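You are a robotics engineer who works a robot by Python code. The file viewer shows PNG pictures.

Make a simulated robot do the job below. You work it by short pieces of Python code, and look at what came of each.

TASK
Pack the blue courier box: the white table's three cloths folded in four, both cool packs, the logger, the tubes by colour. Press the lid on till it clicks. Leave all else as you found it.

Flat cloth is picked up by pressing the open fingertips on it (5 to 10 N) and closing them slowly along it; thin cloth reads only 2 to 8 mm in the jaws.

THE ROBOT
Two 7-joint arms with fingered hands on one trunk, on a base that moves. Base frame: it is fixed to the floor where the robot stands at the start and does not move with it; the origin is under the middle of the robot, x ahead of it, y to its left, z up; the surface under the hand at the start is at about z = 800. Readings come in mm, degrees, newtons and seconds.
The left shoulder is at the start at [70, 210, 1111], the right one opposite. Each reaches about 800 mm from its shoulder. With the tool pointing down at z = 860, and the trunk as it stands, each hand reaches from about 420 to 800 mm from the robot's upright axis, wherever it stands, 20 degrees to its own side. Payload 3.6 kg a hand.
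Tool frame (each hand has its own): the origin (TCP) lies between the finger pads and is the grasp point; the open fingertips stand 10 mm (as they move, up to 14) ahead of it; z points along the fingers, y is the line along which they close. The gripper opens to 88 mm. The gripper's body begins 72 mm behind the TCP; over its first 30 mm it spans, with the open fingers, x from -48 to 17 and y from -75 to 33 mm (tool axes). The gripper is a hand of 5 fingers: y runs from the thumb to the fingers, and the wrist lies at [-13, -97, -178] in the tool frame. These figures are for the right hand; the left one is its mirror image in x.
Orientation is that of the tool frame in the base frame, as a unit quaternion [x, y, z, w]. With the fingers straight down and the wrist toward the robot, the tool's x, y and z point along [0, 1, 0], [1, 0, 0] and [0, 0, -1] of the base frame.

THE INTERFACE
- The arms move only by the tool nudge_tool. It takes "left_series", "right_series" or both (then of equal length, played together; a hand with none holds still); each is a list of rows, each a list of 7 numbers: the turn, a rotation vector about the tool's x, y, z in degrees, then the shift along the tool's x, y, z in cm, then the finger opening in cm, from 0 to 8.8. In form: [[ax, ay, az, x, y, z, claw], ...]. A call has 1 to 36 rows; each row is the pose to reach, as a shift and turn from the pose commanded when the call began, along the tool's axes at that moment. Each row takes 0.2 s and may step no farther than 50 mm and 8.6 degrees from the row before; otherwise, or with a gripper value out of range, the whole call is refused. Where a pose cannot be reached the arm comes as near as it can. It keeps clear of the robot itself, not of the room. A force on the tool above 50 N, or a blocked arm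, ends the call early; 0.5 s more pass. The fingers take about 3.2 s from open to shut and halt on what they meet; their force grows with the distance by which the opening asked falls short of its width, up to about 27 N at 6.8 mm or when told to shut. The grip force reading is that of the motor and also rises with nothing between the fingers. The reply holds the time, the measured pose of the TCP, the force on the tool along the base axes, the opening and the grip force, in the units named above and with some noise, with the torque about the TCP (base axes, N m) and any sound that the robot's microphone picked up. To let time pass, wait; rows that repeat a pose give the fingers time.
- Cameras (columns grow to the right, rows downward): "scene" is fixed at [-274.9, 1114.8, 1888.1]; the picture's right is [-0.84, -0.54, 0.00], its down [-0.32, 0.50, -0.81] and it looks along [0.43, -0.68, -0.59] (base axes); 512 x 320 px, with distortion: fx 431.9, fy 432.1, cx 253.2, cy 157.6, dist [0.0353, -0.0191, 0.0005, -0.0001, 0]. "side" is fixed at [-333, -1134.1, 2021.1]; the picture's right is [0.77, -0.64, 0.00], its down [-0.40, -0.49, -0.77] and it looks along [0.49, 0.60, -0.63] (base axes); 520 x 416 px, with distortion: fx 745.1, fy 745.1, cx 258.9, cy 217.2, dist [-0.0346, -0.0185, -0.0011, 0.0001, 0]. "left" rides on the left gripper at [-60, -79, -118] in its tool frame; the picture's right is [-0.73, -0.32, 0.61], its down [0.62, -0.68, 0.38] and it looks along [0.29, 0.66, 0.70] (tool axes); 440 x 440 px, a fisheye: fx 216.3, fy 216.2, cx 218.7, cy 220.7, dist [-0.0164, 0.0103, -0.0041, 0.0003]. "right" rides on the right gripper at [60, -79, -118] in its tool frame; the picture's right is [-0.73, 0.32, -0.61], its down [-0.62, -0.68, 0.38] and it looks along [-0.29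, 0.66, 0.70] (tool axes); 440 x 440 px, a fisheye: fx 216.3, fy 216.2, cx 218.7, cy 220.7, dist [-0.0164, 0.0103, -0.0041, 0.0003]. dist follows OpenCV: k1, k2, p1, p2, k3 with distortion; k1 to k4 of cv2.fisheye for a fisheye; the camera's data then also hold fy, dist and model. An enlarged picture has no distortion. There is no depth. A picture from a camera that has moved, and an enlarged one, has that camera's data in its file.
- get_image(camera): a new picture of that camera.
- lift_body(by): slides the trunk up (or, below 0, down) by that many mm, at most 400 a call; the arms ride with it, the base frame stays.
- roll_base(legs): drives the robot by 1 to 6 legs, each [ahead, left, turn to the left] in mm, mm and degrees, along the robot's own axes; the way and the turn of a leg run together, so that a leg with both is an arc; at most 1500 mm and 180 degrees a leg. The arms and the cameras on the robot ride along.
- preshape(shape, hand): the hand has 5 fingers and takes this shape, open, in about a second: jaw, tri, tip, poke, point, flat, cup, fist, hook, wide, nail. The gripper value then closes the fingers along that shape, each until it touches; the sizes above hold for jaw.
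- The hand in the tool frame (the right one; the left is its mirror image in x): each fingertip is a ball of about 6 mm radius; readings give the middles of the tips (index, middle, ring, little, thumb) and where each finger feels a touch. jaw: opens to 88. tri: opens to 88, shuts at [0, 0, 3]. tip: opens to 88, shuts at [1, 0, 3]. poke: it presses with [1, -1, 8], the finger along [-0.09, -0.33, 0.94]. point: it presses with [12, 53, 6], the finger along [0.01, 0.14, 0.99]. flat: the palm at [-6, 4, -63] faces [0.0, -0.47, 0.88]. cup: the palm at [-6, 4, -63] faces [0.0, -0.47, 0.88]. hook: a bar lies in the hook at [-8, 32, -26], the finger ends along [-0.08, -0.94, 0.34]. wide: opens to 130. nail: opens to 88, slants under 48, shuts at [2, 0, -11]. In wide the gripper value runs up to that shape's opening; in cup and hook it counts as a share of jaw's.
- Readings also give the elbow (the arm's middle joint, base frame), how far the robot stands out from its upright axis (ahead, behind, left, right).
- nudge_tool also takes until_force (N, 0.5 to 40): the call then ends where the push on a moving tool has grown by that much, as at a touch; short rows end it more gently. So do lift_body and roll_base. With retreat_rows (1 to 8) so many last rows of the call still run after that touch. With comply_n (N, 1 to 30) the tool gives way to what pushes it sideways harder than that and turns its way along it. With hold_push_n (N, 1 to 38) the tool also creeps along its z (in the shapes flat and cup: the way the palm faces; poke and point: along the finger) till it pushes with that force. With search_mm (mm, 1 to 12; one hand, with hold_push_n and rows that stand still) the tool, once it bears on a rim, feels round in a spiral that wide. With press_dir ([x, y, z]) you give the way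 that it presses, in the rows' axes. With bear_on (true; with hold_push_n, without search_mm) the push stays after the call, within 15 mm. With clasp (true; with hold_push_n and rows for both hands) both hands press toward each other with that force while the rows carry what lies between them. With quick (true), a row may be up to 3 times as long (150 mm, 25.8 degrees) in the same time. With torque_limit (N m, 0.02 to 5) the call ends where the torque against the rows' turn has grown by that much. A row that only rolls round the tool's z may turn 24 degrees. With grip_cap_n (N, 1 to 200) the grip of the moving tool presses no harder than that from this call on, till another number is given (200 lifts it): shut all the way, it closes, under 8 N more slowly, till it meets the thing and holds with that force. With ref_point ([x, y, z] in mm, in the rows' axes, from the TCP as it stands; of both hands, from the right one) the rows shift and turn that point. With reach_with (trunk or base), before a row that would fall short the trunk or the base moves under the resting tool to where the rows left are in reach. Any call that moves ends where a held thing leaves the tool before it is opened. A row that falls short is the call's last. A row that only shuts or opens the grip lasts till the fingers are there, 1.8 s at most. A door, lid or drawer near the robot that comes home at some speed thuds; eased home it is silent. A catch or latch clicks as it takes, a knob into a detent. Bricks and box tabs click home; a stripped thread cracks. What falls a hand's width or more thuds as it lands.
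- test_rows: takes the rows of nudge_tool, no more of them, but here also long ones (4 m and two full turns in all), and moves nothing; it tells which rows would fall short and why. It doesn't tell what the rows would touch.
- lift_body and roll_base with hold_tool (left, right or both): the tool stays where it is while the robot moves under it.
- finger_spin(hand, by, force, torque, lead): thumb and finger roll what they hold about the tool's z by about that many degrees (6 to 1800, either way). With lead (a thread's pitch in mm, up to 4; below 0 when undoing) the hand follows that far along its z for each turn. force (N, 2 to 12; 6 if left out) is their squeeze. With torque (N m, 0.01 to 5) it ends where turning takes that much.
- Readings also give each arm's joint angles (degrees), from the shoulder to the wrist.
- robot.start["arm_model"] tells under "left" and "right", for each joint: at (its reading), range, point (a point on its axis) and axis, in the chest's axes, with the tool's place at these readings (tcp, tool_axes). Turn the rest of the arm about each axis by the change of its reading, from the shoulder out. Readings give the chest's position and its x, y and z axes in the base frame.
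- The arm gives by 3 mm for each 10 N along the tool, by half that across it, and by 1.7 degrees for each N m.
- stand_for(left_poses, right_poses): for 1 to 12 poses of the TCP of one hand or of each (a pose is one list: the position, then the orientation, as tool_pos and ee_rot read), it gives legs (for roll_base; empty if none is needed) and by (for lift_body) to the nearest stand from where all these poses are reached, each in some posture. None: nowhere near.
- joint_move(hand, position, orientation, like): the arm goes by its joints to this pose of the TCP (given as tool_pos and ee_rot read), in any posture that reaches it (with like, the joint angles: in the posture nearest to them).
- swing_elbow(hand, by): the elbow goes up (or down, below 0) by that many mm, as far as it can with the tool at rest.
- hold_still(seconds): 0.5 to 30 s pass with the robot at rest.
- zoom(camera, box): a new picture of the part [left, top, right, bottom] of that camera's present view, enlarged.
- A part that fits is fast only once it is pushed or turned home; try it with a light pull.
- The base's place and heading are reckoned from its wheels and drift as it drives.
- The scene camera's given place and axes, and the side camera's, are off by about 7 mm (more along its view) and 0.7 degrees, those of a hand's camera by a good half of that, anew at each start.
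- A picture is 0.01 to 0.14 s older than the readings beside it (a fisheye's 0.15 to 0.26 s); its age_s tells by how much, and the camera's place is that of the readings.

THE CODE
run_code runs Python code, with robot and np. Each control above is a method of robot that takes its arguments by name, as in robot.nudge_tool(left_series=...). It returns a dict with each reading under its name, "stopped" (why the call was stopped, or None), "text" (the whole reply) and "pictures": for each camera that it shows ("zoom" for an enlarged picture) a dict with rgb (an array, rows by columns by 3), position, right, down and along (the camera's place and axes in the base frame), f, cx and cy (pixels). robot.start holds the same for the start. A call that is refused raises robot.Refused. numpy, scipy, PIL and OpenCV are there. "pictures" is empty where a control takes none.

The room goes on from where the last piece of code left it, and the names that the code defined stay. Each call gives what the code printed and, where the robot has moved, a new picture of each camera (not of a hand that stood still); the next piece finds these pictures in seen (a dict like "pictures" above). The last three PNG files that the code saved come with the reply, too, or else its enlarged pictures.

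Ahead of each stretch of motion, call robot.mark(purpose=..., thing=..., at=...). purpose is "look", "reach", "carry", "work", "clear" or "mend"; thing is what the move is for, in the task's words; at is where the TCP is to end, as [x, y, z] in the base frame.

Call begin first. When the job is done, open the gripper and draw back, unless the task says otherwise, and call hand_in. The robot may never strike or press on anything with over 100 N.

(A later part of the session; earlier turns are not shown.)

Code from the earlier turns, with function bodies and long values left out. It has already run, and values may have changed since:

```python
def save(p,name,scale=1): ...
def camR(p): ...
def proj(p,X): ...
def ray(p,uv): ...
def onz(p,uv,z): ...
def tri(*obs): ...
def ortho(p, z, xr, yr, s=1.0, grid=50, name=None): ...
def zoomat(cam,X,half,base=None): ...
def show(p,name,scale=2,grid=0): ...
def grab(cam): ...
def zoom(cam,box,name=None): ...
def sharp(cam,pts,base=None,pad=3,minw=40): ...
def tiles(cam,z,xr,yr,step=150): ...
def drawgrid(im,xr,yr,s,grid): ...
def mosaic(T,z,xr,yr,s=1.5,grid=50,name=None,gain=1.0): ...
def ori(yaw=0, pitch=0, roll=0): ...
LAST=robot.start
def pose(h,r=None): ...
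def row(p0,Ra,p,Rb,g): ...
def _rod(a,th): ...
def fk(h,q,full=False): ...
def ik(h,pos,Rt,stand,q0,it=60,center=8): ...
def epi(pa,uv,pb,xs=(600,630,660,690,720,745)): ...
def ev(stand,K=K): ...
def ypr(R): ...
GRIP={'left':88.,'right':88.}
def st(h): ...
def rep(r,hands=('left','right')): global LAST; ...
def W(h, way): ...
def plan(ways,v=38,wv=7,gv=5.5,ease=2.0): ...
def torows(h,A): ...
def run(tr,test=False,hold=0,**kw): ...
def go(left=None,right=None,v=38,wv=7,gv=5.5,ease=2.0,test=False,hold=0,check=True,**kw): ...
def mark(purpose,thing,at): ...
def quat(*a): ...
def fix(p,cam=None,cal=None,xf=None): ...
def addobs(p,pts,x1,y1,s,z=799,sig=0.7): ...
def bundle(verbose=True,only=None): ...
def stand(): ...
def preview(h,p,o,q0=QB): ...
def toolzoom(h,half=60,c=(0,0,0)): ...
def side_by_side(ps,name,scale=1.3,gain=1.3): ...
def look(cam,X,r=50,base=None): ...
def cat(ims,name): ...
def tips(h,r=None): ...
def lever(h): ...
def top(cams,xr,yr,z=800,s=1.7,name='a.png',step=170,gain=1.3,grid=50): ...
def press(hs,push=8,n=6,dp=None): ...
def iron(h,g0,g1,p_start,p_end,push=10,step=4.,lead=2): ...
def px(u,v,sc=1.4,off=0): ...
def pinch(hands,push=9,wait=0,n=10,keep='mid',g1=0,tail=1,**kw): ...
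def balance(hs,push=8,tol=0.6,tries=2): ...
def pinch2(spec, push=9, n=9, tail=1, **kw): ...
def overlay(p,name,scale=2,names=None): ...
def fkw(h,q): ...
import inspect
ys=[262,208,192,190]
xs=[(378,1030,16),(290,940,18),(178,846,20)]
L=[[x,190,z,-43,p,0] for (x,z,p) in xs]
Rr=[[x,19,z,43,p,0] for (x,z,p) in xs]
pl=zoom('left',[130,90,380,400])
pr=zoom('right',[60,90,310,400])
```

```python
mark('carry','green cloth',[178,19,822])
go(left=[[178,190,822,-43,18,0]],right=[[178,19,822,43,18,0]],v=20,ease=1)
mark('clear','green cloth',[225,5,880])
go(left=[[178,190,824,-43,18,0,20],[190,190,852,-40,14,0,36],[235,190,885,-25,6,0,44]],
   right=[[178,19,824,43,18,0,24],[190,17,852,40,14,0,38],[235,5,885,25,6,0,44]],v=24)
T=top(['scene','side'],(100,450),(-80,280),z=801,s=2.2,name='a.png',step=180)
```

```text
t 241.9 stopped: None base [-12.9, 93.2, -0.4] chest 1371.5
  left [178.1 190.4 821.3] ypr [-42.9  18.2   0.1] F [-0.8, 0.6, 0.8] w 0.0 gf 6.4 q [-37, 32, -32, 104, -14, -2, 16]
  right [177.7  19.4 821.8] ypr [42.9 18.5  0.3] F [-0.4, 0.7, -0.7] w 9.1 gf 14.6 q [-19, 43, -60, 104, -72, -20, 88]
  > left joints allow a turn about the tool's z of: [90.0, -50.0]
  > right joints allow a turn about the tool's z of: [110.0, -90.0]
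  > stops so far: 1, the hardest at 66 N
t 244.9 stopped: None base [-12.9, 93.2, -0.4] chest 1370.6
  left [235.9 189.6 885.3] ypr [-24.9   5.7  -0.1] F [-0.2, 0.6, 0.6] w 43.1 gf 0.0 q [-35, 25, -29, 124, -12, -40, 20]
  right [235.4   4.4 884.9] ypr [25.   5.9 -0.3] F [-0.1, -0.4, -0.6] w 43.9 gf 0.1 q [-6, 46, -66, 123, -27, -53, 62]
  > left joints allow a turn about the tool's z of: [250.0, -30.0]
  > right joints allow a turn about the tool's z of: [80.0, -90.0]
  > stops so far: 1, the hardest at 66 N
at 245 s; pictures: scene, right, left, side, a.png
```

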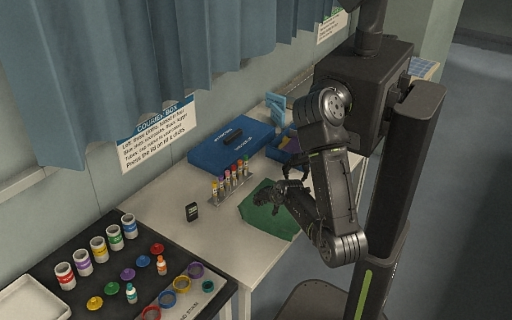

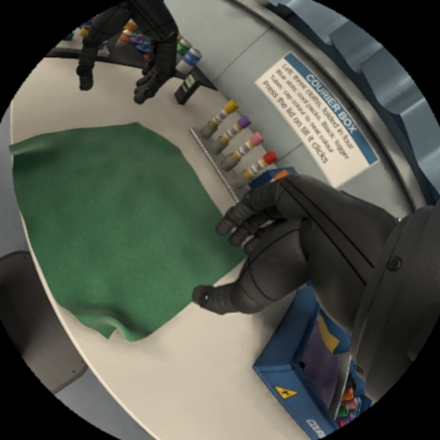

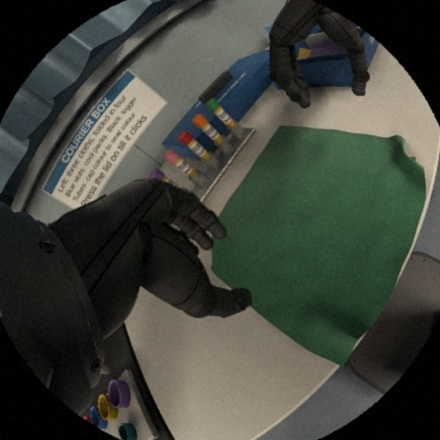

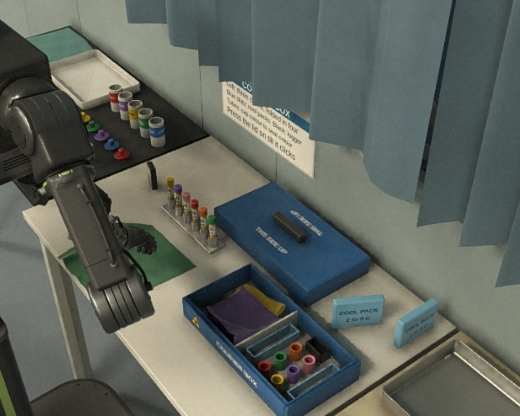

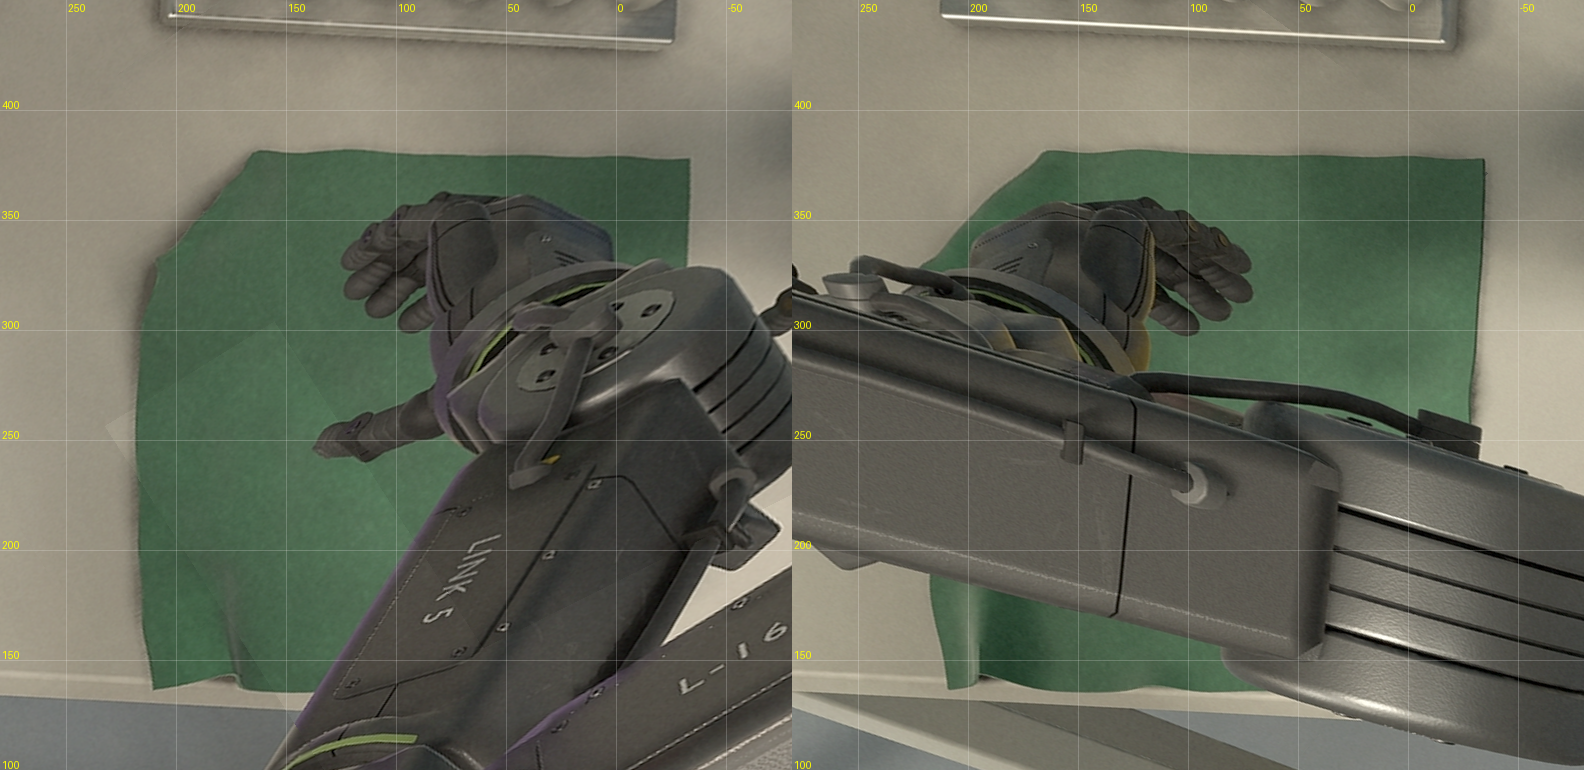

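```python
T=top(['left','right'],(100,420),(-70,260),z=801,s=2.3,name='a.png',step=110)
```

```text
at 245 s; pictures: a.png
```

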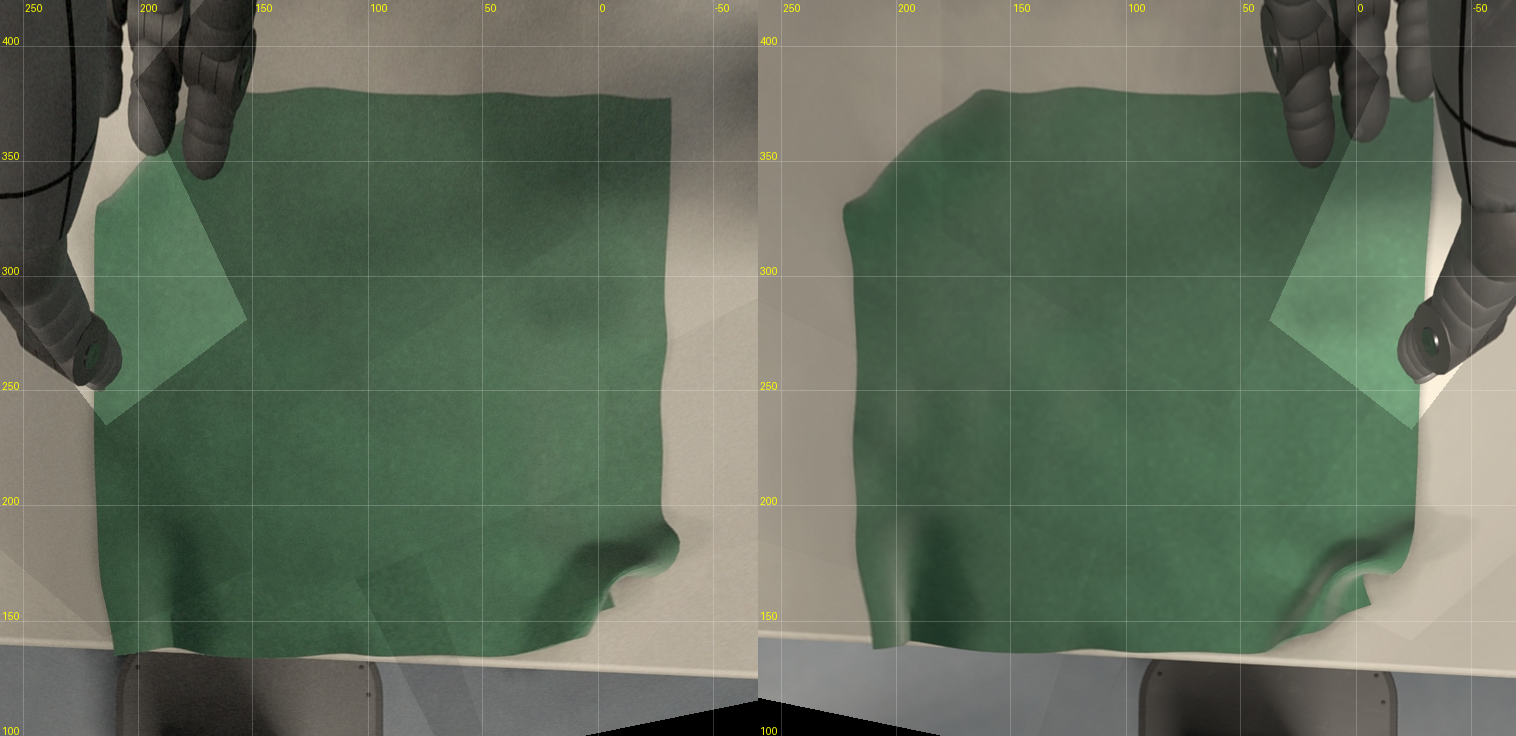

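```python
L=[[254,189,850,-6,1.5,0,46],[257.5,188,813,-2,0.4,0,46]]
Rr=[[253,3,850,4,1.5,0,46],[256.5,2,813,0,0.4,0,46]]
go(left=L,right=Rr,test=True)
for h,w in (('left',L[-1]),('right',Rr[-1])):
    q,e,m,el=ik(h,w[:3],ori(*w[3:6]),stand(),LAST[h+'_joint angles']); print(np.round(q),e,m)
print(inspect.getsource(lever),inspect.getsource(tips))
```

```text
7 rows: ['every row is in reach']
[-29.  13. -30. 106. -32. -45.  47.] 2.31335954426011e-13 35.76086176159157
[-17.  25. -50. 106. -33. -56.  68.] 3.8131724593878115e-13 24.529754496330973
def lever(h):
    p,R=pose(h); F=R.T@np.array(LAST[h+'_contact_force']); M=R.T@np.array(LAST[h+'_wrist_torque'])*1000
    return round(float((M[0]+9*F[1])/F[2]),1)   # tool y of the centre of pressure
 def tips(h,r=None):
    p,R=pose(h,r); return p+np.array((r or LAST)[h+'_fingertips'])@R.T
at 245 s; pictures: scene, side
```

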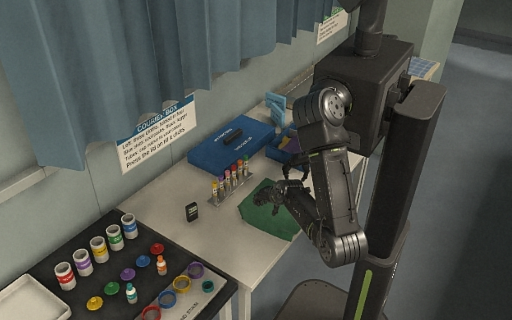

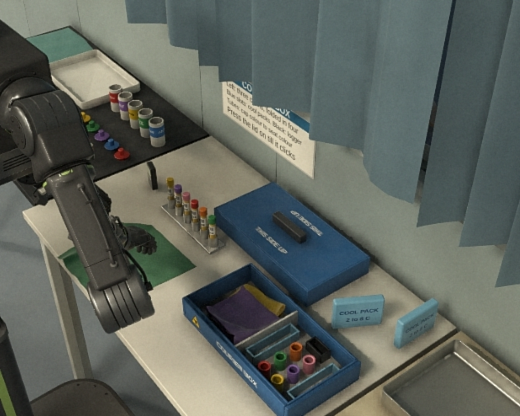

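```python
mark('reach','green cloth',[256.5,2,812])
go(left=L,right=Rr,v=26)
mark('work','green cloth',[256.5,2,809])
balance(['left','right'])
```

```text
t 246.8 stopped: None base [-12.9, 93.2, -0.4] chest 1371.4
  left [257.3 188.2 812.6] ypr [-2.3  0.6  0.1] F [-0.2, 0.8, 0.5] w 44.5 gf 0.0 q [-29, 12, -29, 106, -31, -44, 44]
  right [256.9   2.8 813.5] ypr [0.2 0.5 0.2] F [-0.2, -0.4, 0.1] w 45.2 gf 0.0 q [-9, 30, -60, 105, -30, -61, 76]
  > left joints allow a turn about the tool's z of: [290.0, -20.0]
  > right joints allow a turn about the tool's z of: [60.0, -100.0]
  > stops so far: 1, the hardest at 66 N
t 248.6 stopped: None base [-12.9, 93.2, -0.4] chest 1371.4
  left [257.9 187.5 809.6] ypr [-2.3  0.2  0.1] F [0.6, 0.7, 7.5] w 46.2 gf 0.0 q [-28, 12, -29, 105, -31, -44, 44]
  right [256.9   2.8 809.8] ypr [0.2 0.5 0.2] F [0.9, -1.1, 9.2] w 45.8 gf 0.1 q [-9, 30, -59, 104, -31, -60, 77]
  > left_mean force: [0.13, 0.62, 6.28]
  > right_mean force: [0.54, -0.68, 6.84]
  > left joints allow a turn about the tool's z of: [290.0, -20.0]
  > right joints allow a turn about the tool's z of: [60.0, -100.0]
  > stops so far: 1, the hardest at 66 N
left lever -28.4 tips [[285.0, 181.1, 807.2], [287.4, 195.6, 807.5], [287.8, 209.3, 809.5], [229.0, 188.7, 805.7]]
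right lever -2.0 tips [[285.8, 7.2, 807.4], [286.6, -5.4, 807.0], [284.9, -20.3, 810.9], [228.8, 2.5, 807.9]]
tilt {'left': np.float64(-0.4837099102769138)}
t 250.1 stopped: None base [-12.9, 93.2, -0.4] chest 1371.5
  left [258.3 188.2 809.4] ypr [-2.3  0.6  0.1] F [0.6, 0.6, 8.0] w 45.4 gf 0.1 q [-28, 12, -29, 105, -31, -44, 44]
  > left_mean force: [0.67, 0.06, 7.29]
  > right_mean force: [0.67, -0.35, 8.3]
  > left joints allow a turn about the tool's z of: [290.0, -20.0]
  > stops so far: 1, the hardest at 66 N
left lever -4.4 tips [[285.4, 181.8, 807.2], [287.8, 196.3, 807.5], [288.2, 210.0, 809.4], [227.9, 189.0, 807.3]]
tilt {'right': np.float64(-0.4070657343527549)}
t 251.6 stopped: None base [-12.9, 93.2, -0.4] chest 1371.4
  right [256.9   3.2 809.5] ypr [0.2 0.1 0.1] F [0.8, 0.2, 5.6] w 34.6 gf 1.5 q [-8, 30, -59, 104, -30, -60, 76]
  > left_mean force: [0.44, 0.2, 8.96]
  > right_mean force: [0.78, -0.18, 6.47]
  > right joints allow a turn about the tool's z of: [60.0, -100.0]
  > stops so far: 1, the hardest at 66 N
right lever 7.7 tips [[278.2, 8.2, 806.1], [280.0, -6.3, 806.5], [276.3, -19.6, 809.2], [235.0, 3.5, 807.5]]
at 252 s; pictures: scene, right, left, side
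```

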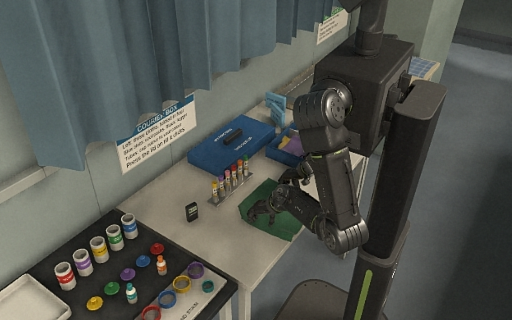

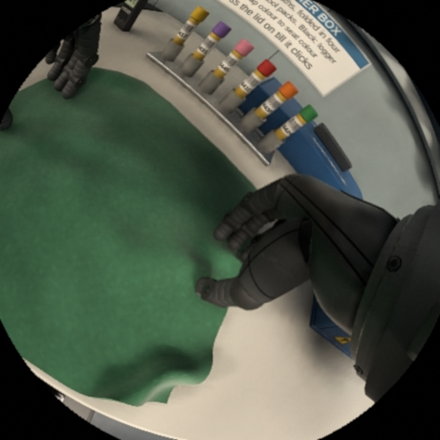

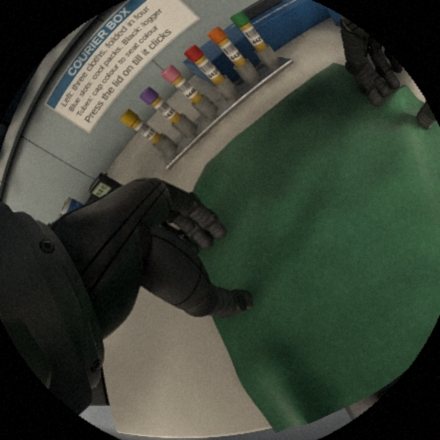

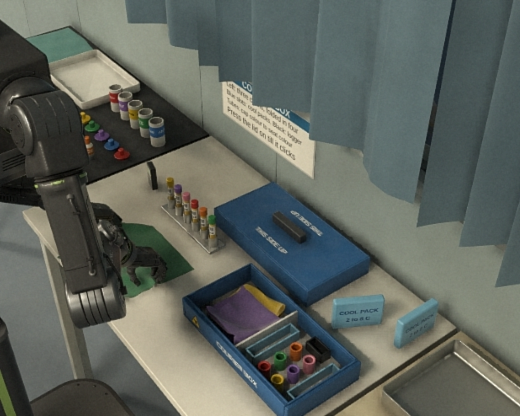

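```python
GRIP['right']=34.0
mark('work','green cloth',[256.5,2,810])
pinch2({'left':(0,0.0,1.2),'right':(0,0.3,1.5)},push=9,n=9,grip_cap_n=14)
pl=zoom('left',[130,90,400,400]); pr=zoom('right',[40,90,310,400])
side_by_side([pl,pr],'a.png',scale=1.5,gain=1.5)
```

```text
t 255.0 stopped: stopped in row 11 (left hand): the held thing left the tool; the commanded pose is now the measured one base [-12.9, 93.2, -0.4] chest 1371.1
  left [258.8 187.6 809.3] ypr [-2.1  1.8 -0.1] F [-0.7, -0.2, 6.7] w 0.0 gf 0.1 q [-29, 11, -29, 104, -33, -42, 46]
  right [256.9   4.1 809.7] ypr [-0.   1.8  0.5] F [0.4, 1.2, 2.3] w 9.9 gf 13.6 q [-9, 30, -59, 104, -33, -59, 78]
  > left joints allow a turn about the tool's z of: [90.0, -20.0]
  > right joints allow a turn about the tool's z of: [60.0, -110.0]
  > stops so far: 1, the hardest at 66 N
  > stopped in row 11 (left hand): the held thing left the tool; the commanded pose is now the measured one
left [[-5.3, 5.9, 4.0], [8.5, 4.0, 3.0], [23.2, -1.1, 0.0], [34.6, 0.7, -9.9], [2.0, -2.7, 1.8]]
right [[3.4, 10.8, 2.8], [-9.0, 9.8, 2.9], [-23.7, 6.9, 2.2], [-36.1, 7.3, -10.3], [2.1, -2.4, -1.2]]
at 255 s; pictures: scene, right, left, side, a.png
```

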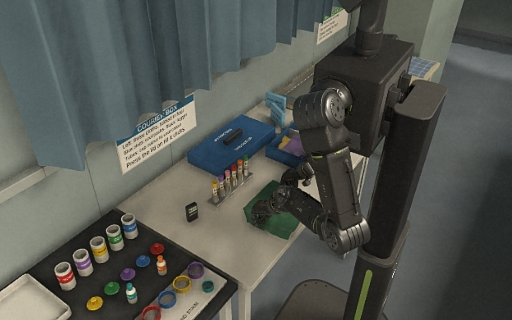

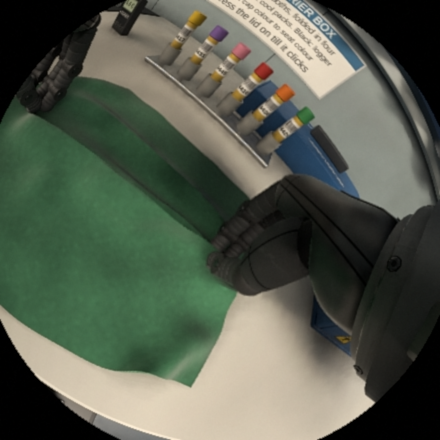

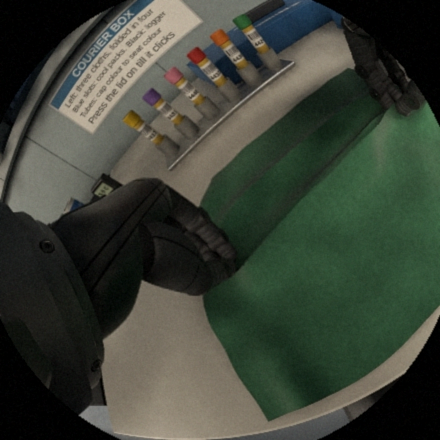

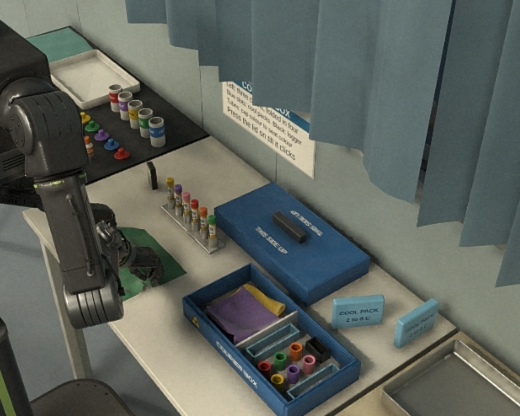

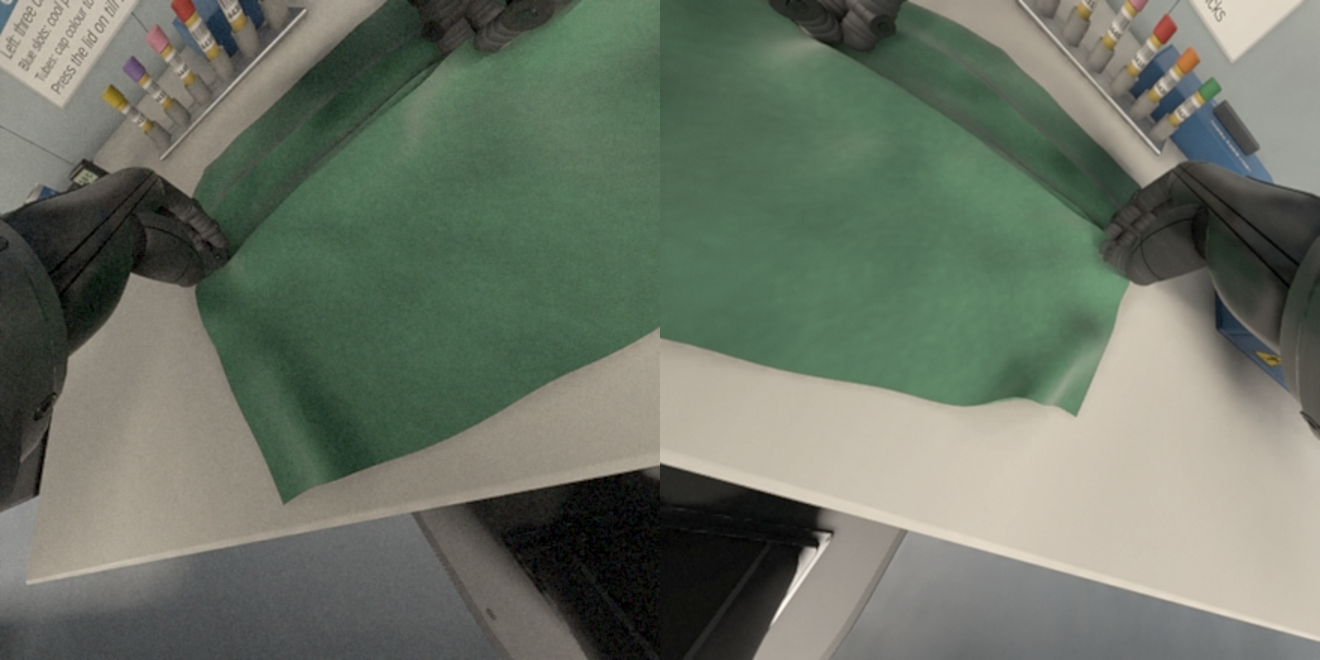

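```python
T=top(['left','right'],(100,420),(-70,260),z=801,s=2.3,name='a.png',step=110,gain=1.6)
side_by_side([look('right',[258,188,812],45),look('left',[258,188,812],45),look('scene',[258,188,812],60)],'b.png',scale=1.3,gain=1.7)
print(LAST['text'])
```

```text
time: 255.0
left_tool_pos: [258.8, 187.6, 809.3]
left_ee_rot: [0.72, 0.694, 0.01, 0.012]
left_contact_force: [-0.7, -0.2, 6.7]
left_wrist_torque: [-0.03, -0.04, -0.02]
left_gripper_width: 0.0
left_grip_force: 0.1
left_shape: jaw
left_fingertips: [[-5.3, 5.9, 4.0], [8.5, 4.0, 3.0], [23.2, -1.1, 0.0], [34.6, 0.7, -9.9], [2.0, -2.7, 1.8]]
left_joint angles: [-29.2, 11.3, -28.8, 104.4, -32.8, -42.2, 45.5]
left_elbow: [-71.0, 351.0, 1094.0]
right_tool_pos: [256.9, 4.1, 809.7]
right_ee_rot: [0.707, 0.707, 0.014, 0.008]
right_contact_force: [0.4, 1.2, 2.3]
right_wrist_torque: [-0.02, -0.01, -0.03]
right_gripper_width: 9.9
right_grip_force: 13.6
right_shape: jaw
right_fingertips: [[3.4, 10.8, 2.8], [-9.0, 9.8, 2.9], [-23.7, 6.9, 2.2], [-36.1, 7.3, -10.3], [2.1, -2.4, -1.2]]
right_joint angles: [-9.4, 29.6, -59.2, 104.1, -32.8, -59.2, 77.8]
right_elbow: [21.0, -246.0, 1094.0]
left joints allow a turn about the tool's z of: [90.0, -20.0]
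right joints allow a turn about the tool's z of: [60.0, -110.0]
trunk travel left (down, up): [-907.0, 33.0]
robot x, y, heading: [-12.9, 93.2, -0.4]
stands out: [320.0, 270.0, 320.0, 410.0]
chest position: [-16.6, 93.7, 1371.1]
chest axes: [[1.0, -0.0046, 0.0], [0.0046, 1.0, 0.0003], [0.0, -0.0003, 1.0]]
stops so far: 1, the hardest at 66 N
stopped in row 11 (left hand): the held thing left the tool; the commanded pose is now the measured one
at 255 s; pictures: a.png, b.png
```

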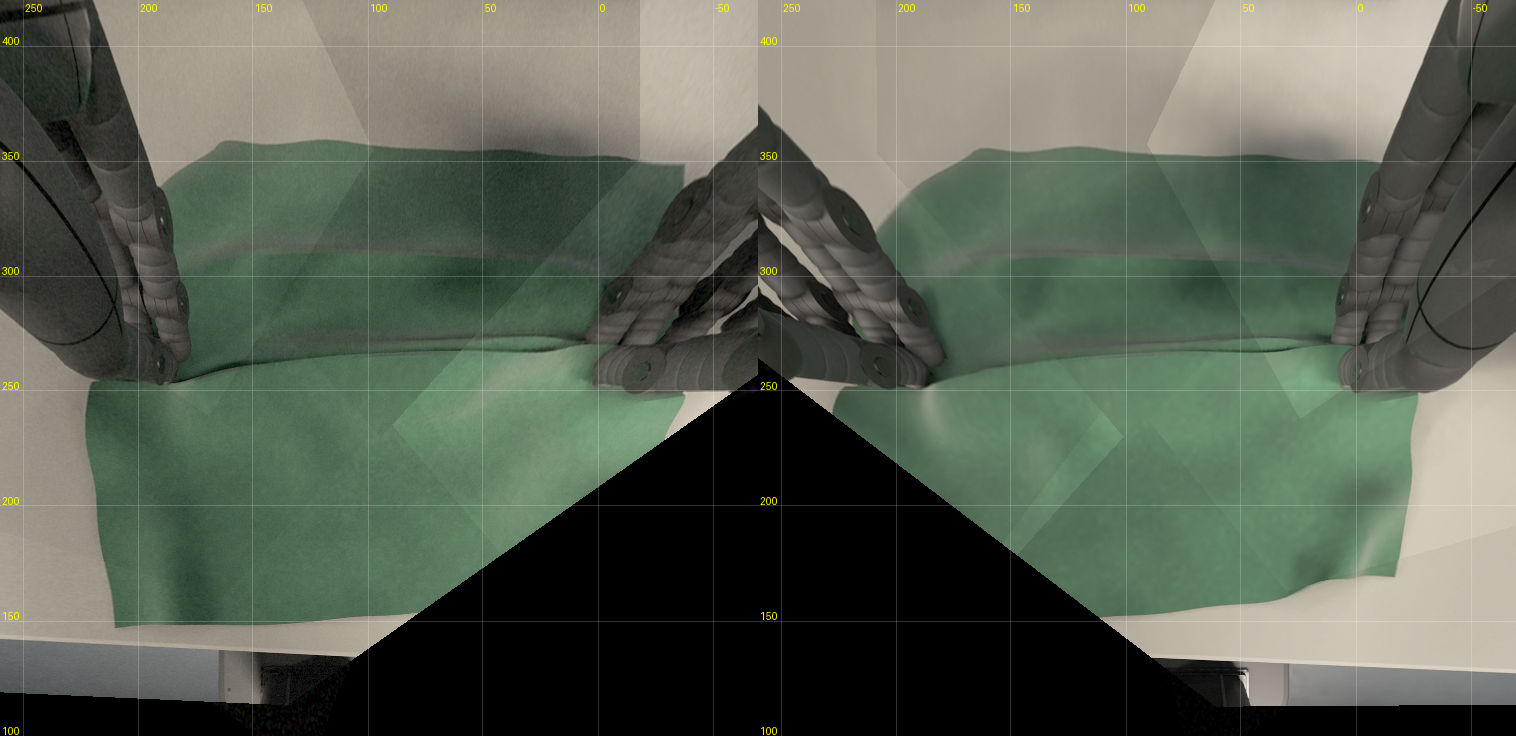

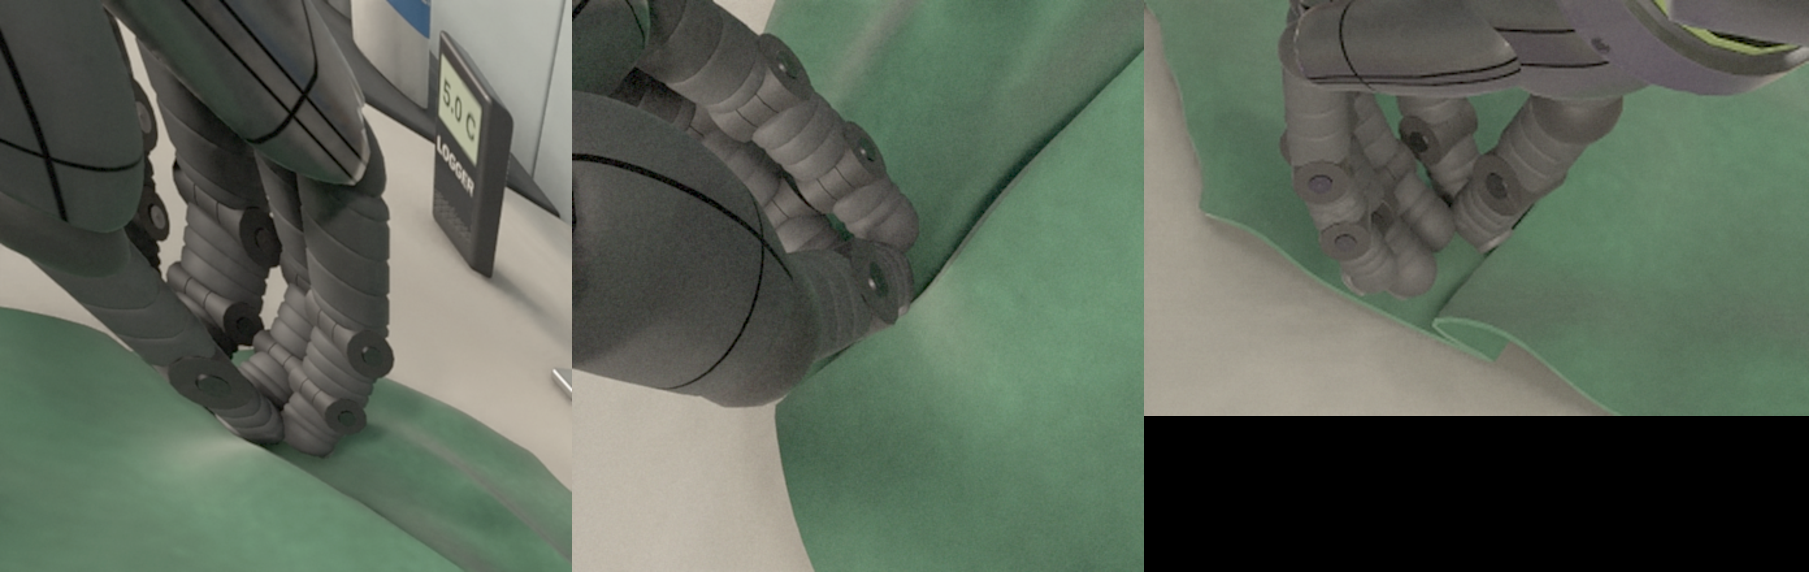

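```python
GRIP['right']=0.0; GRIP['left']=0.0
mark('mend','green cloth',[252,188,810])
go(left=[[258,188,822,-2,1.5,0,3],[254,188,826,-2,1,0,22],[252,188,822,-2,0.8,0,38],[252,188,813,-2,0.8,0,38]],v=20,ease=1)
press(['left'],push=8,n=6)
side_by_side([look('right',[252,188,812],50),look('scene',[252,188,812],60)],'b.png',scale=1.3,gain=1.7)
```

```text
t 257.3 stopped: None base [-12.9, 93.2, -0.4] chest 1371.4
  left [252.3 188.5 811.9] ypr [-2.1  1.   0.2] F [-0.5, 0.1, 0.1] w 36.9 gf 0.1 q [-29, 13, -30, 106, -33, -44, 47]
  > left joints allow a turn about the tool's z of: [280.0, -30.0]
  > stops so far: 1, the hardest at 66 N
t 258.9 stopped: None base [-12.9, 93.2, -0.4] chest 1371.5
  left [252.5 187.7 809.8] ypr [-2.1  0.6  0.1] F [-0.3, 0.8, 10.4] w 37.6 gf 0.0 q [-29, 13, -30, 105, -32, -44, 47]
  > left_mean force: [-0.16, 0.63, 6.39]
  > right_mean force: [0.26, 0.35, 1.8]
  > left joints allow a turn about the tool's z of: [90.0, -30.0]
  > stops so far: 1, the hardest at 66 N
left lever -23.4 tips [[277.4, 181.9, 807.2], [278.3, 195.6, 808.0], [277.8, 209.5, 810.2], [226.4, 189.0, 806.9]]
at 259 s; pictures: scene, left, side, b.png
```

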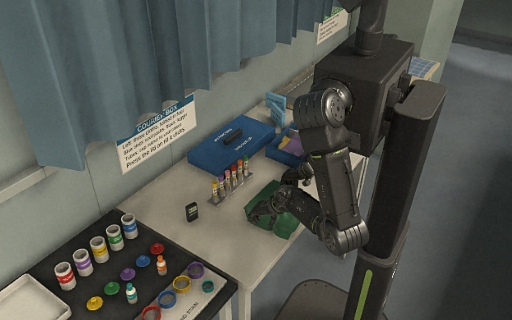

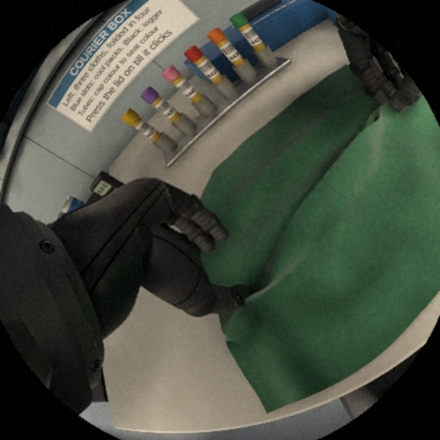

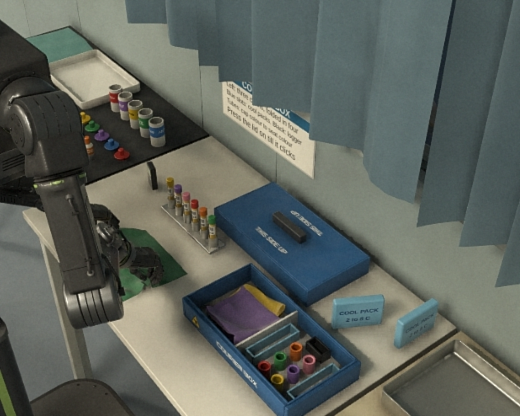

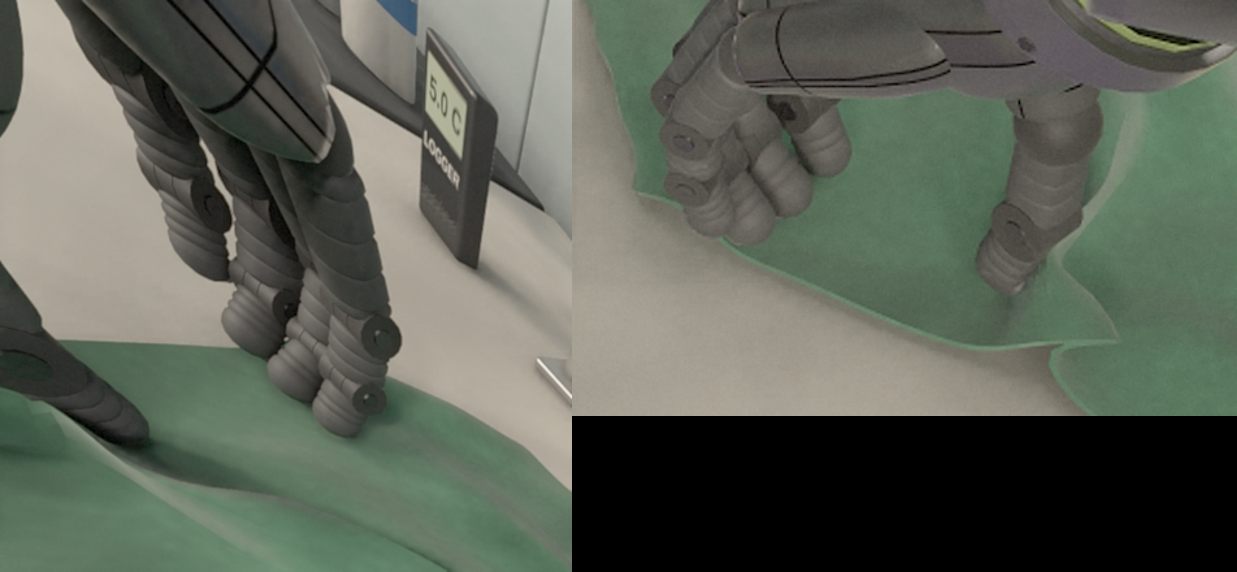

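```python
T=top(['left','right','scene'],(120,400),(60,260),z=801,s=2.8,name='a.png',step=100,gain=1.6,grid=20)
```

```text
at 259 s; pictures: a.png
```

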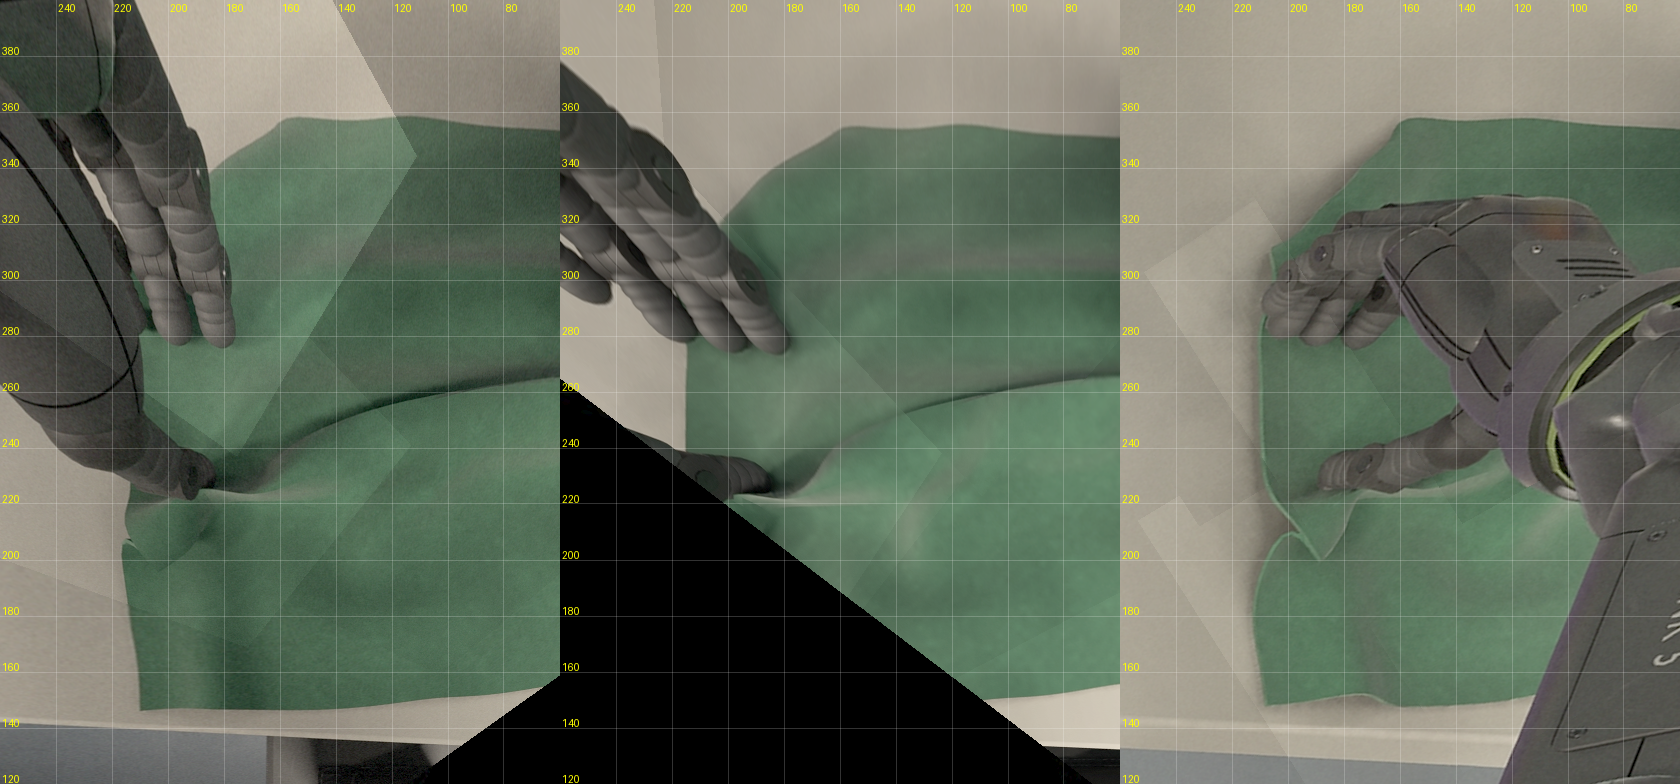

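```python
mark('mend','green cloth',[281,188,810])
rows=[[0.3*min(1,i/2),0,0,0,s/10,0,3.8] for i,s in enumerate([3,9,16,23,28,30],1)]
rep(robot.nudge_tool(left_series=rows,hold_push_n=7),['left'])
go(left=[[282,189,822,-2,0.5,0,38],[272,189,832,-2,0.6,0,38]],v=20,ease=1)
T=top(['left','right','scene'],(120,420),(60,260),z=801,s=2.8,name='a.png',step=100,gain=1.6,grid=20)
```

```text
t 260.6 stopped: None base [-12.9, 93.2, -0.4] chest 1371.4
  left [281.2 186.4 809.7] ypr [-2.1  0.4  0.1] F [-2.2, 0.8, 7.1] w 36.7 gf 0.1 q [-24, 12, -30, 103, -28, -46, 44]
  > left joints allow a turn about the tool's z of: [290.0, -30.0]
  > stops so far: 1, the hardest at 66 N
t 261.9 stopped: None base [-12.9, 93.2, -0.4] chest 1371.4
  left [273.4 190.  829.8] ypr [-2.1  0.5  0.2] F [-0.1, 0.2, -0.5] w 37.2 gf 0.1 q [-27, 14, -30, 109, -28, -49, 43]
  > left joints allow a turn about the tool's z of: [290.0, -30.0]
  > stops so far: 1, the hardest at 66 N
at 262 s; pictures: scene, left, side, a.png
```

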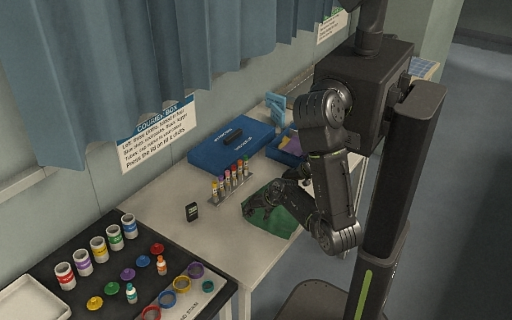

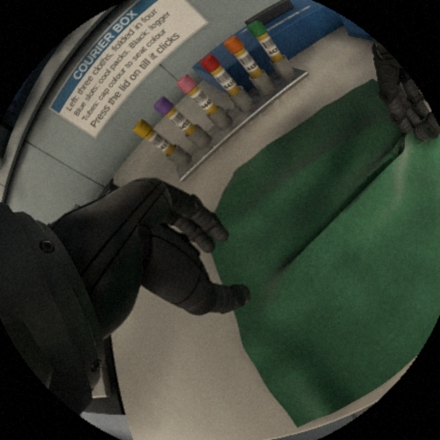

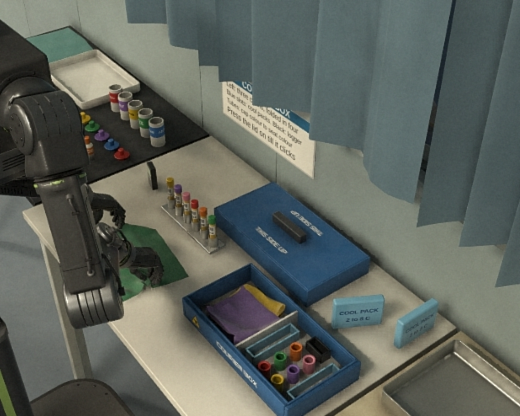

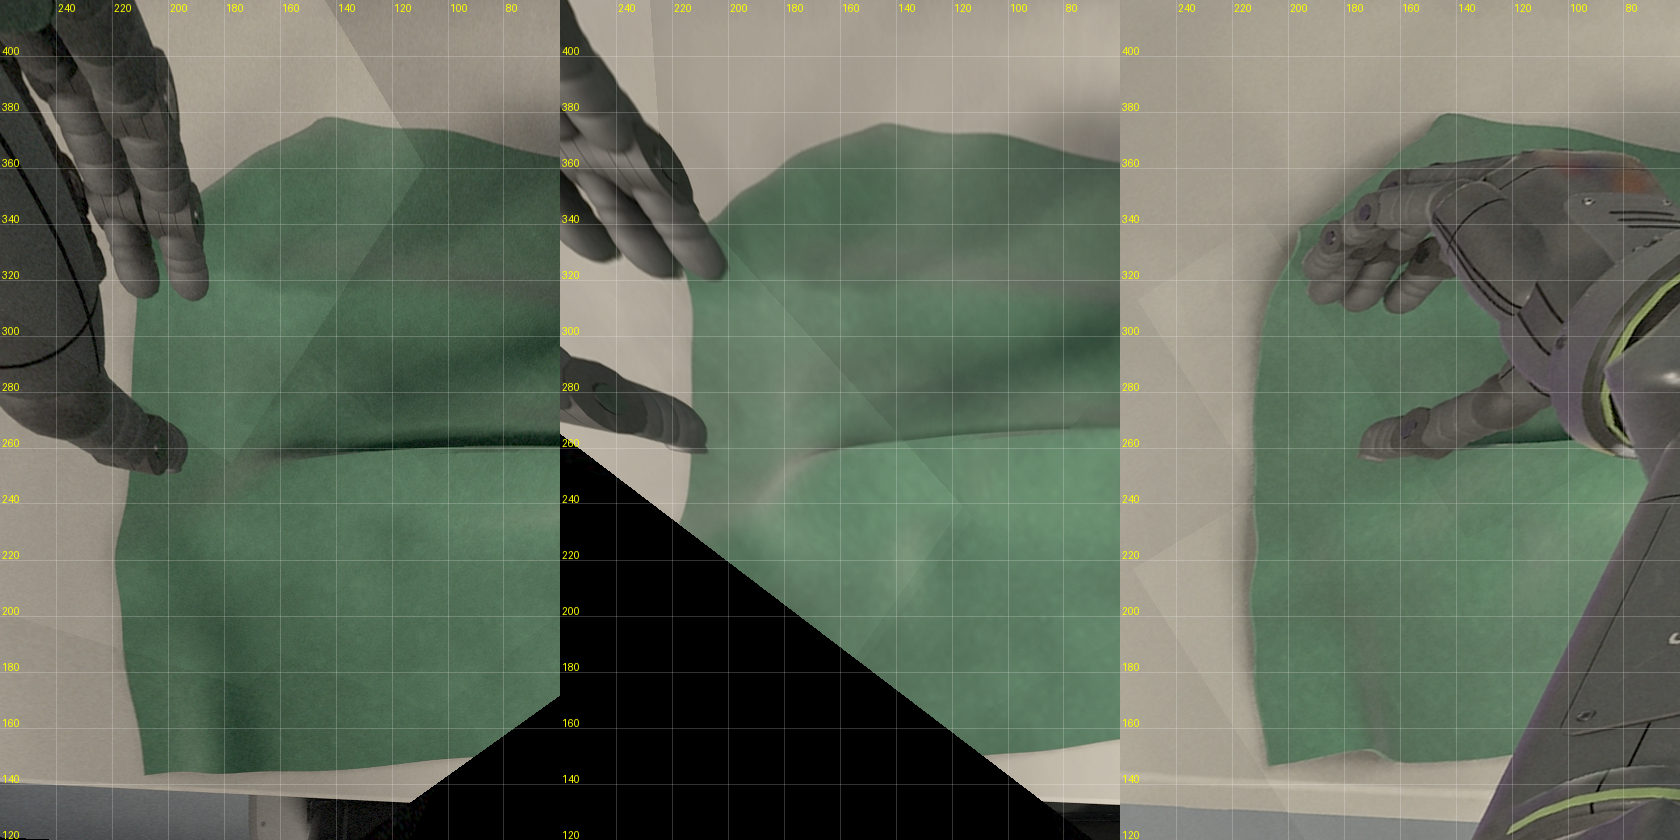

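```python
mark('reach','green cloth',[263.5,184,811])
go(left=[[264,184,826,-2,0.5,0,46],[263.5,184,813,-2,0.5,0,46]],v=20,ease=1)
mark('work','green cloth',[256,184,810])
press(['left'],push=8,n=6)
```

```text
t 263.2 stopped: None base [-12.9, 93.2, -0.4] chest 1371.4
  left [262.4 183.8 813.1] ypr [-1.6  0.8 -0.2] F [-0.4, 0.8, 0.8] w 45.0 gf 0.1 q [-28, 12, -30, 105, -31, -45, 46]
  > left joints allow a turn about the tool's z of: [290.0, -30.0]
  > stops so far: 1, the hardest at 66 N
t 264.6 stopped: None base [-12.9, 93.2, -0.4] chest 1371.4
  left [263.  183.2 809.6] ypr [-1.6  0.7 -0.3] F [0.0, 0.8, 7.2] w 45.2 gf 0.1 q [-28, 11, -30, 104, -31, -44, 46]
  > left_mean force: [-0.2, 1.0, 4.72]
  > right_mean force: [0.16, 0.23, 1.82]
  > left joints allow a turn about the tool's z of: [90.0, -20.0]
  > stops so far: 1, the hardest at 66 N
left lever -23.3 tips [[290.5, 175.8, 806.1], [291.6, 191.3, 806.5], [293.0, 204.8, 809.9], [233.2, 183.8, 806.5]]
at 265 s; pictures: scene, left, side
```

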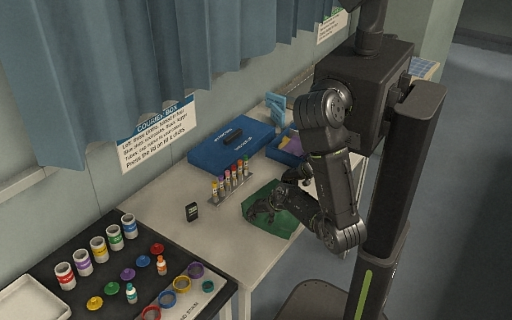

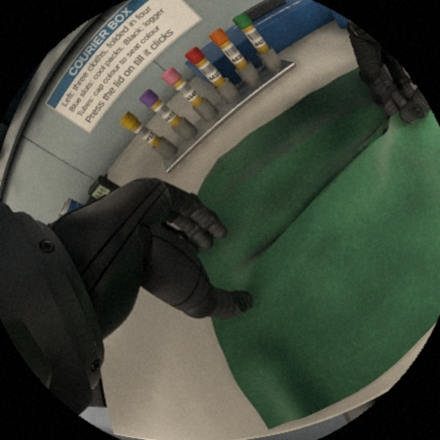

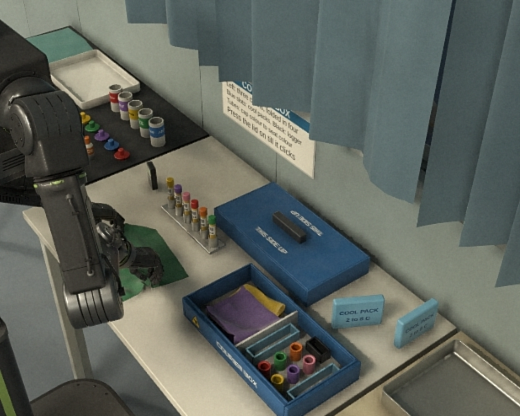

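```python
gs=[46,41,36,31,26,21,21]
rows=[[-0.3*(46-g)/25,0,0,0,-0.25*(46-g)/10,0,g/10] for g in gs]
rep(robot.nudge_tool(left_series=rows,hold_push_n=9,bear_on=True,grip_cap_n=14),['left']); GRIP['left']=21
print(lever('left'),LAST['left_fingertips'])
side_by_side([look('right',[256,184,812],45),look('scene',[256,184,812],55)],'b.png',scale=1.3,gain=1.7)
```

```text
t 266.7 stopped: None base [-12.9, 93.2, -0.4] chest 1371.5
  left [258.2 183.6 807.6] ypr [-1.6  1.1 -0.2] F [1.2, 0.7, 12.2] w 15.8 gf 0.8 q [-28, 11, -30, 104, -33, -43, 47]
  > left joints allow a turn about the tool's z of: [90.0, -20.0]
  > stops so far: 1, the hardest at 66 N
1.6 [[-4.0, 7.5, 2.3], [9.0, 12.1, 1.7], [22.5, 7.8, 0.6], [34.8, 10.0, -11.7], [-0.4, -4.9, -0.1]]
at 267 s; pictures: scene, left, side, b.png
```

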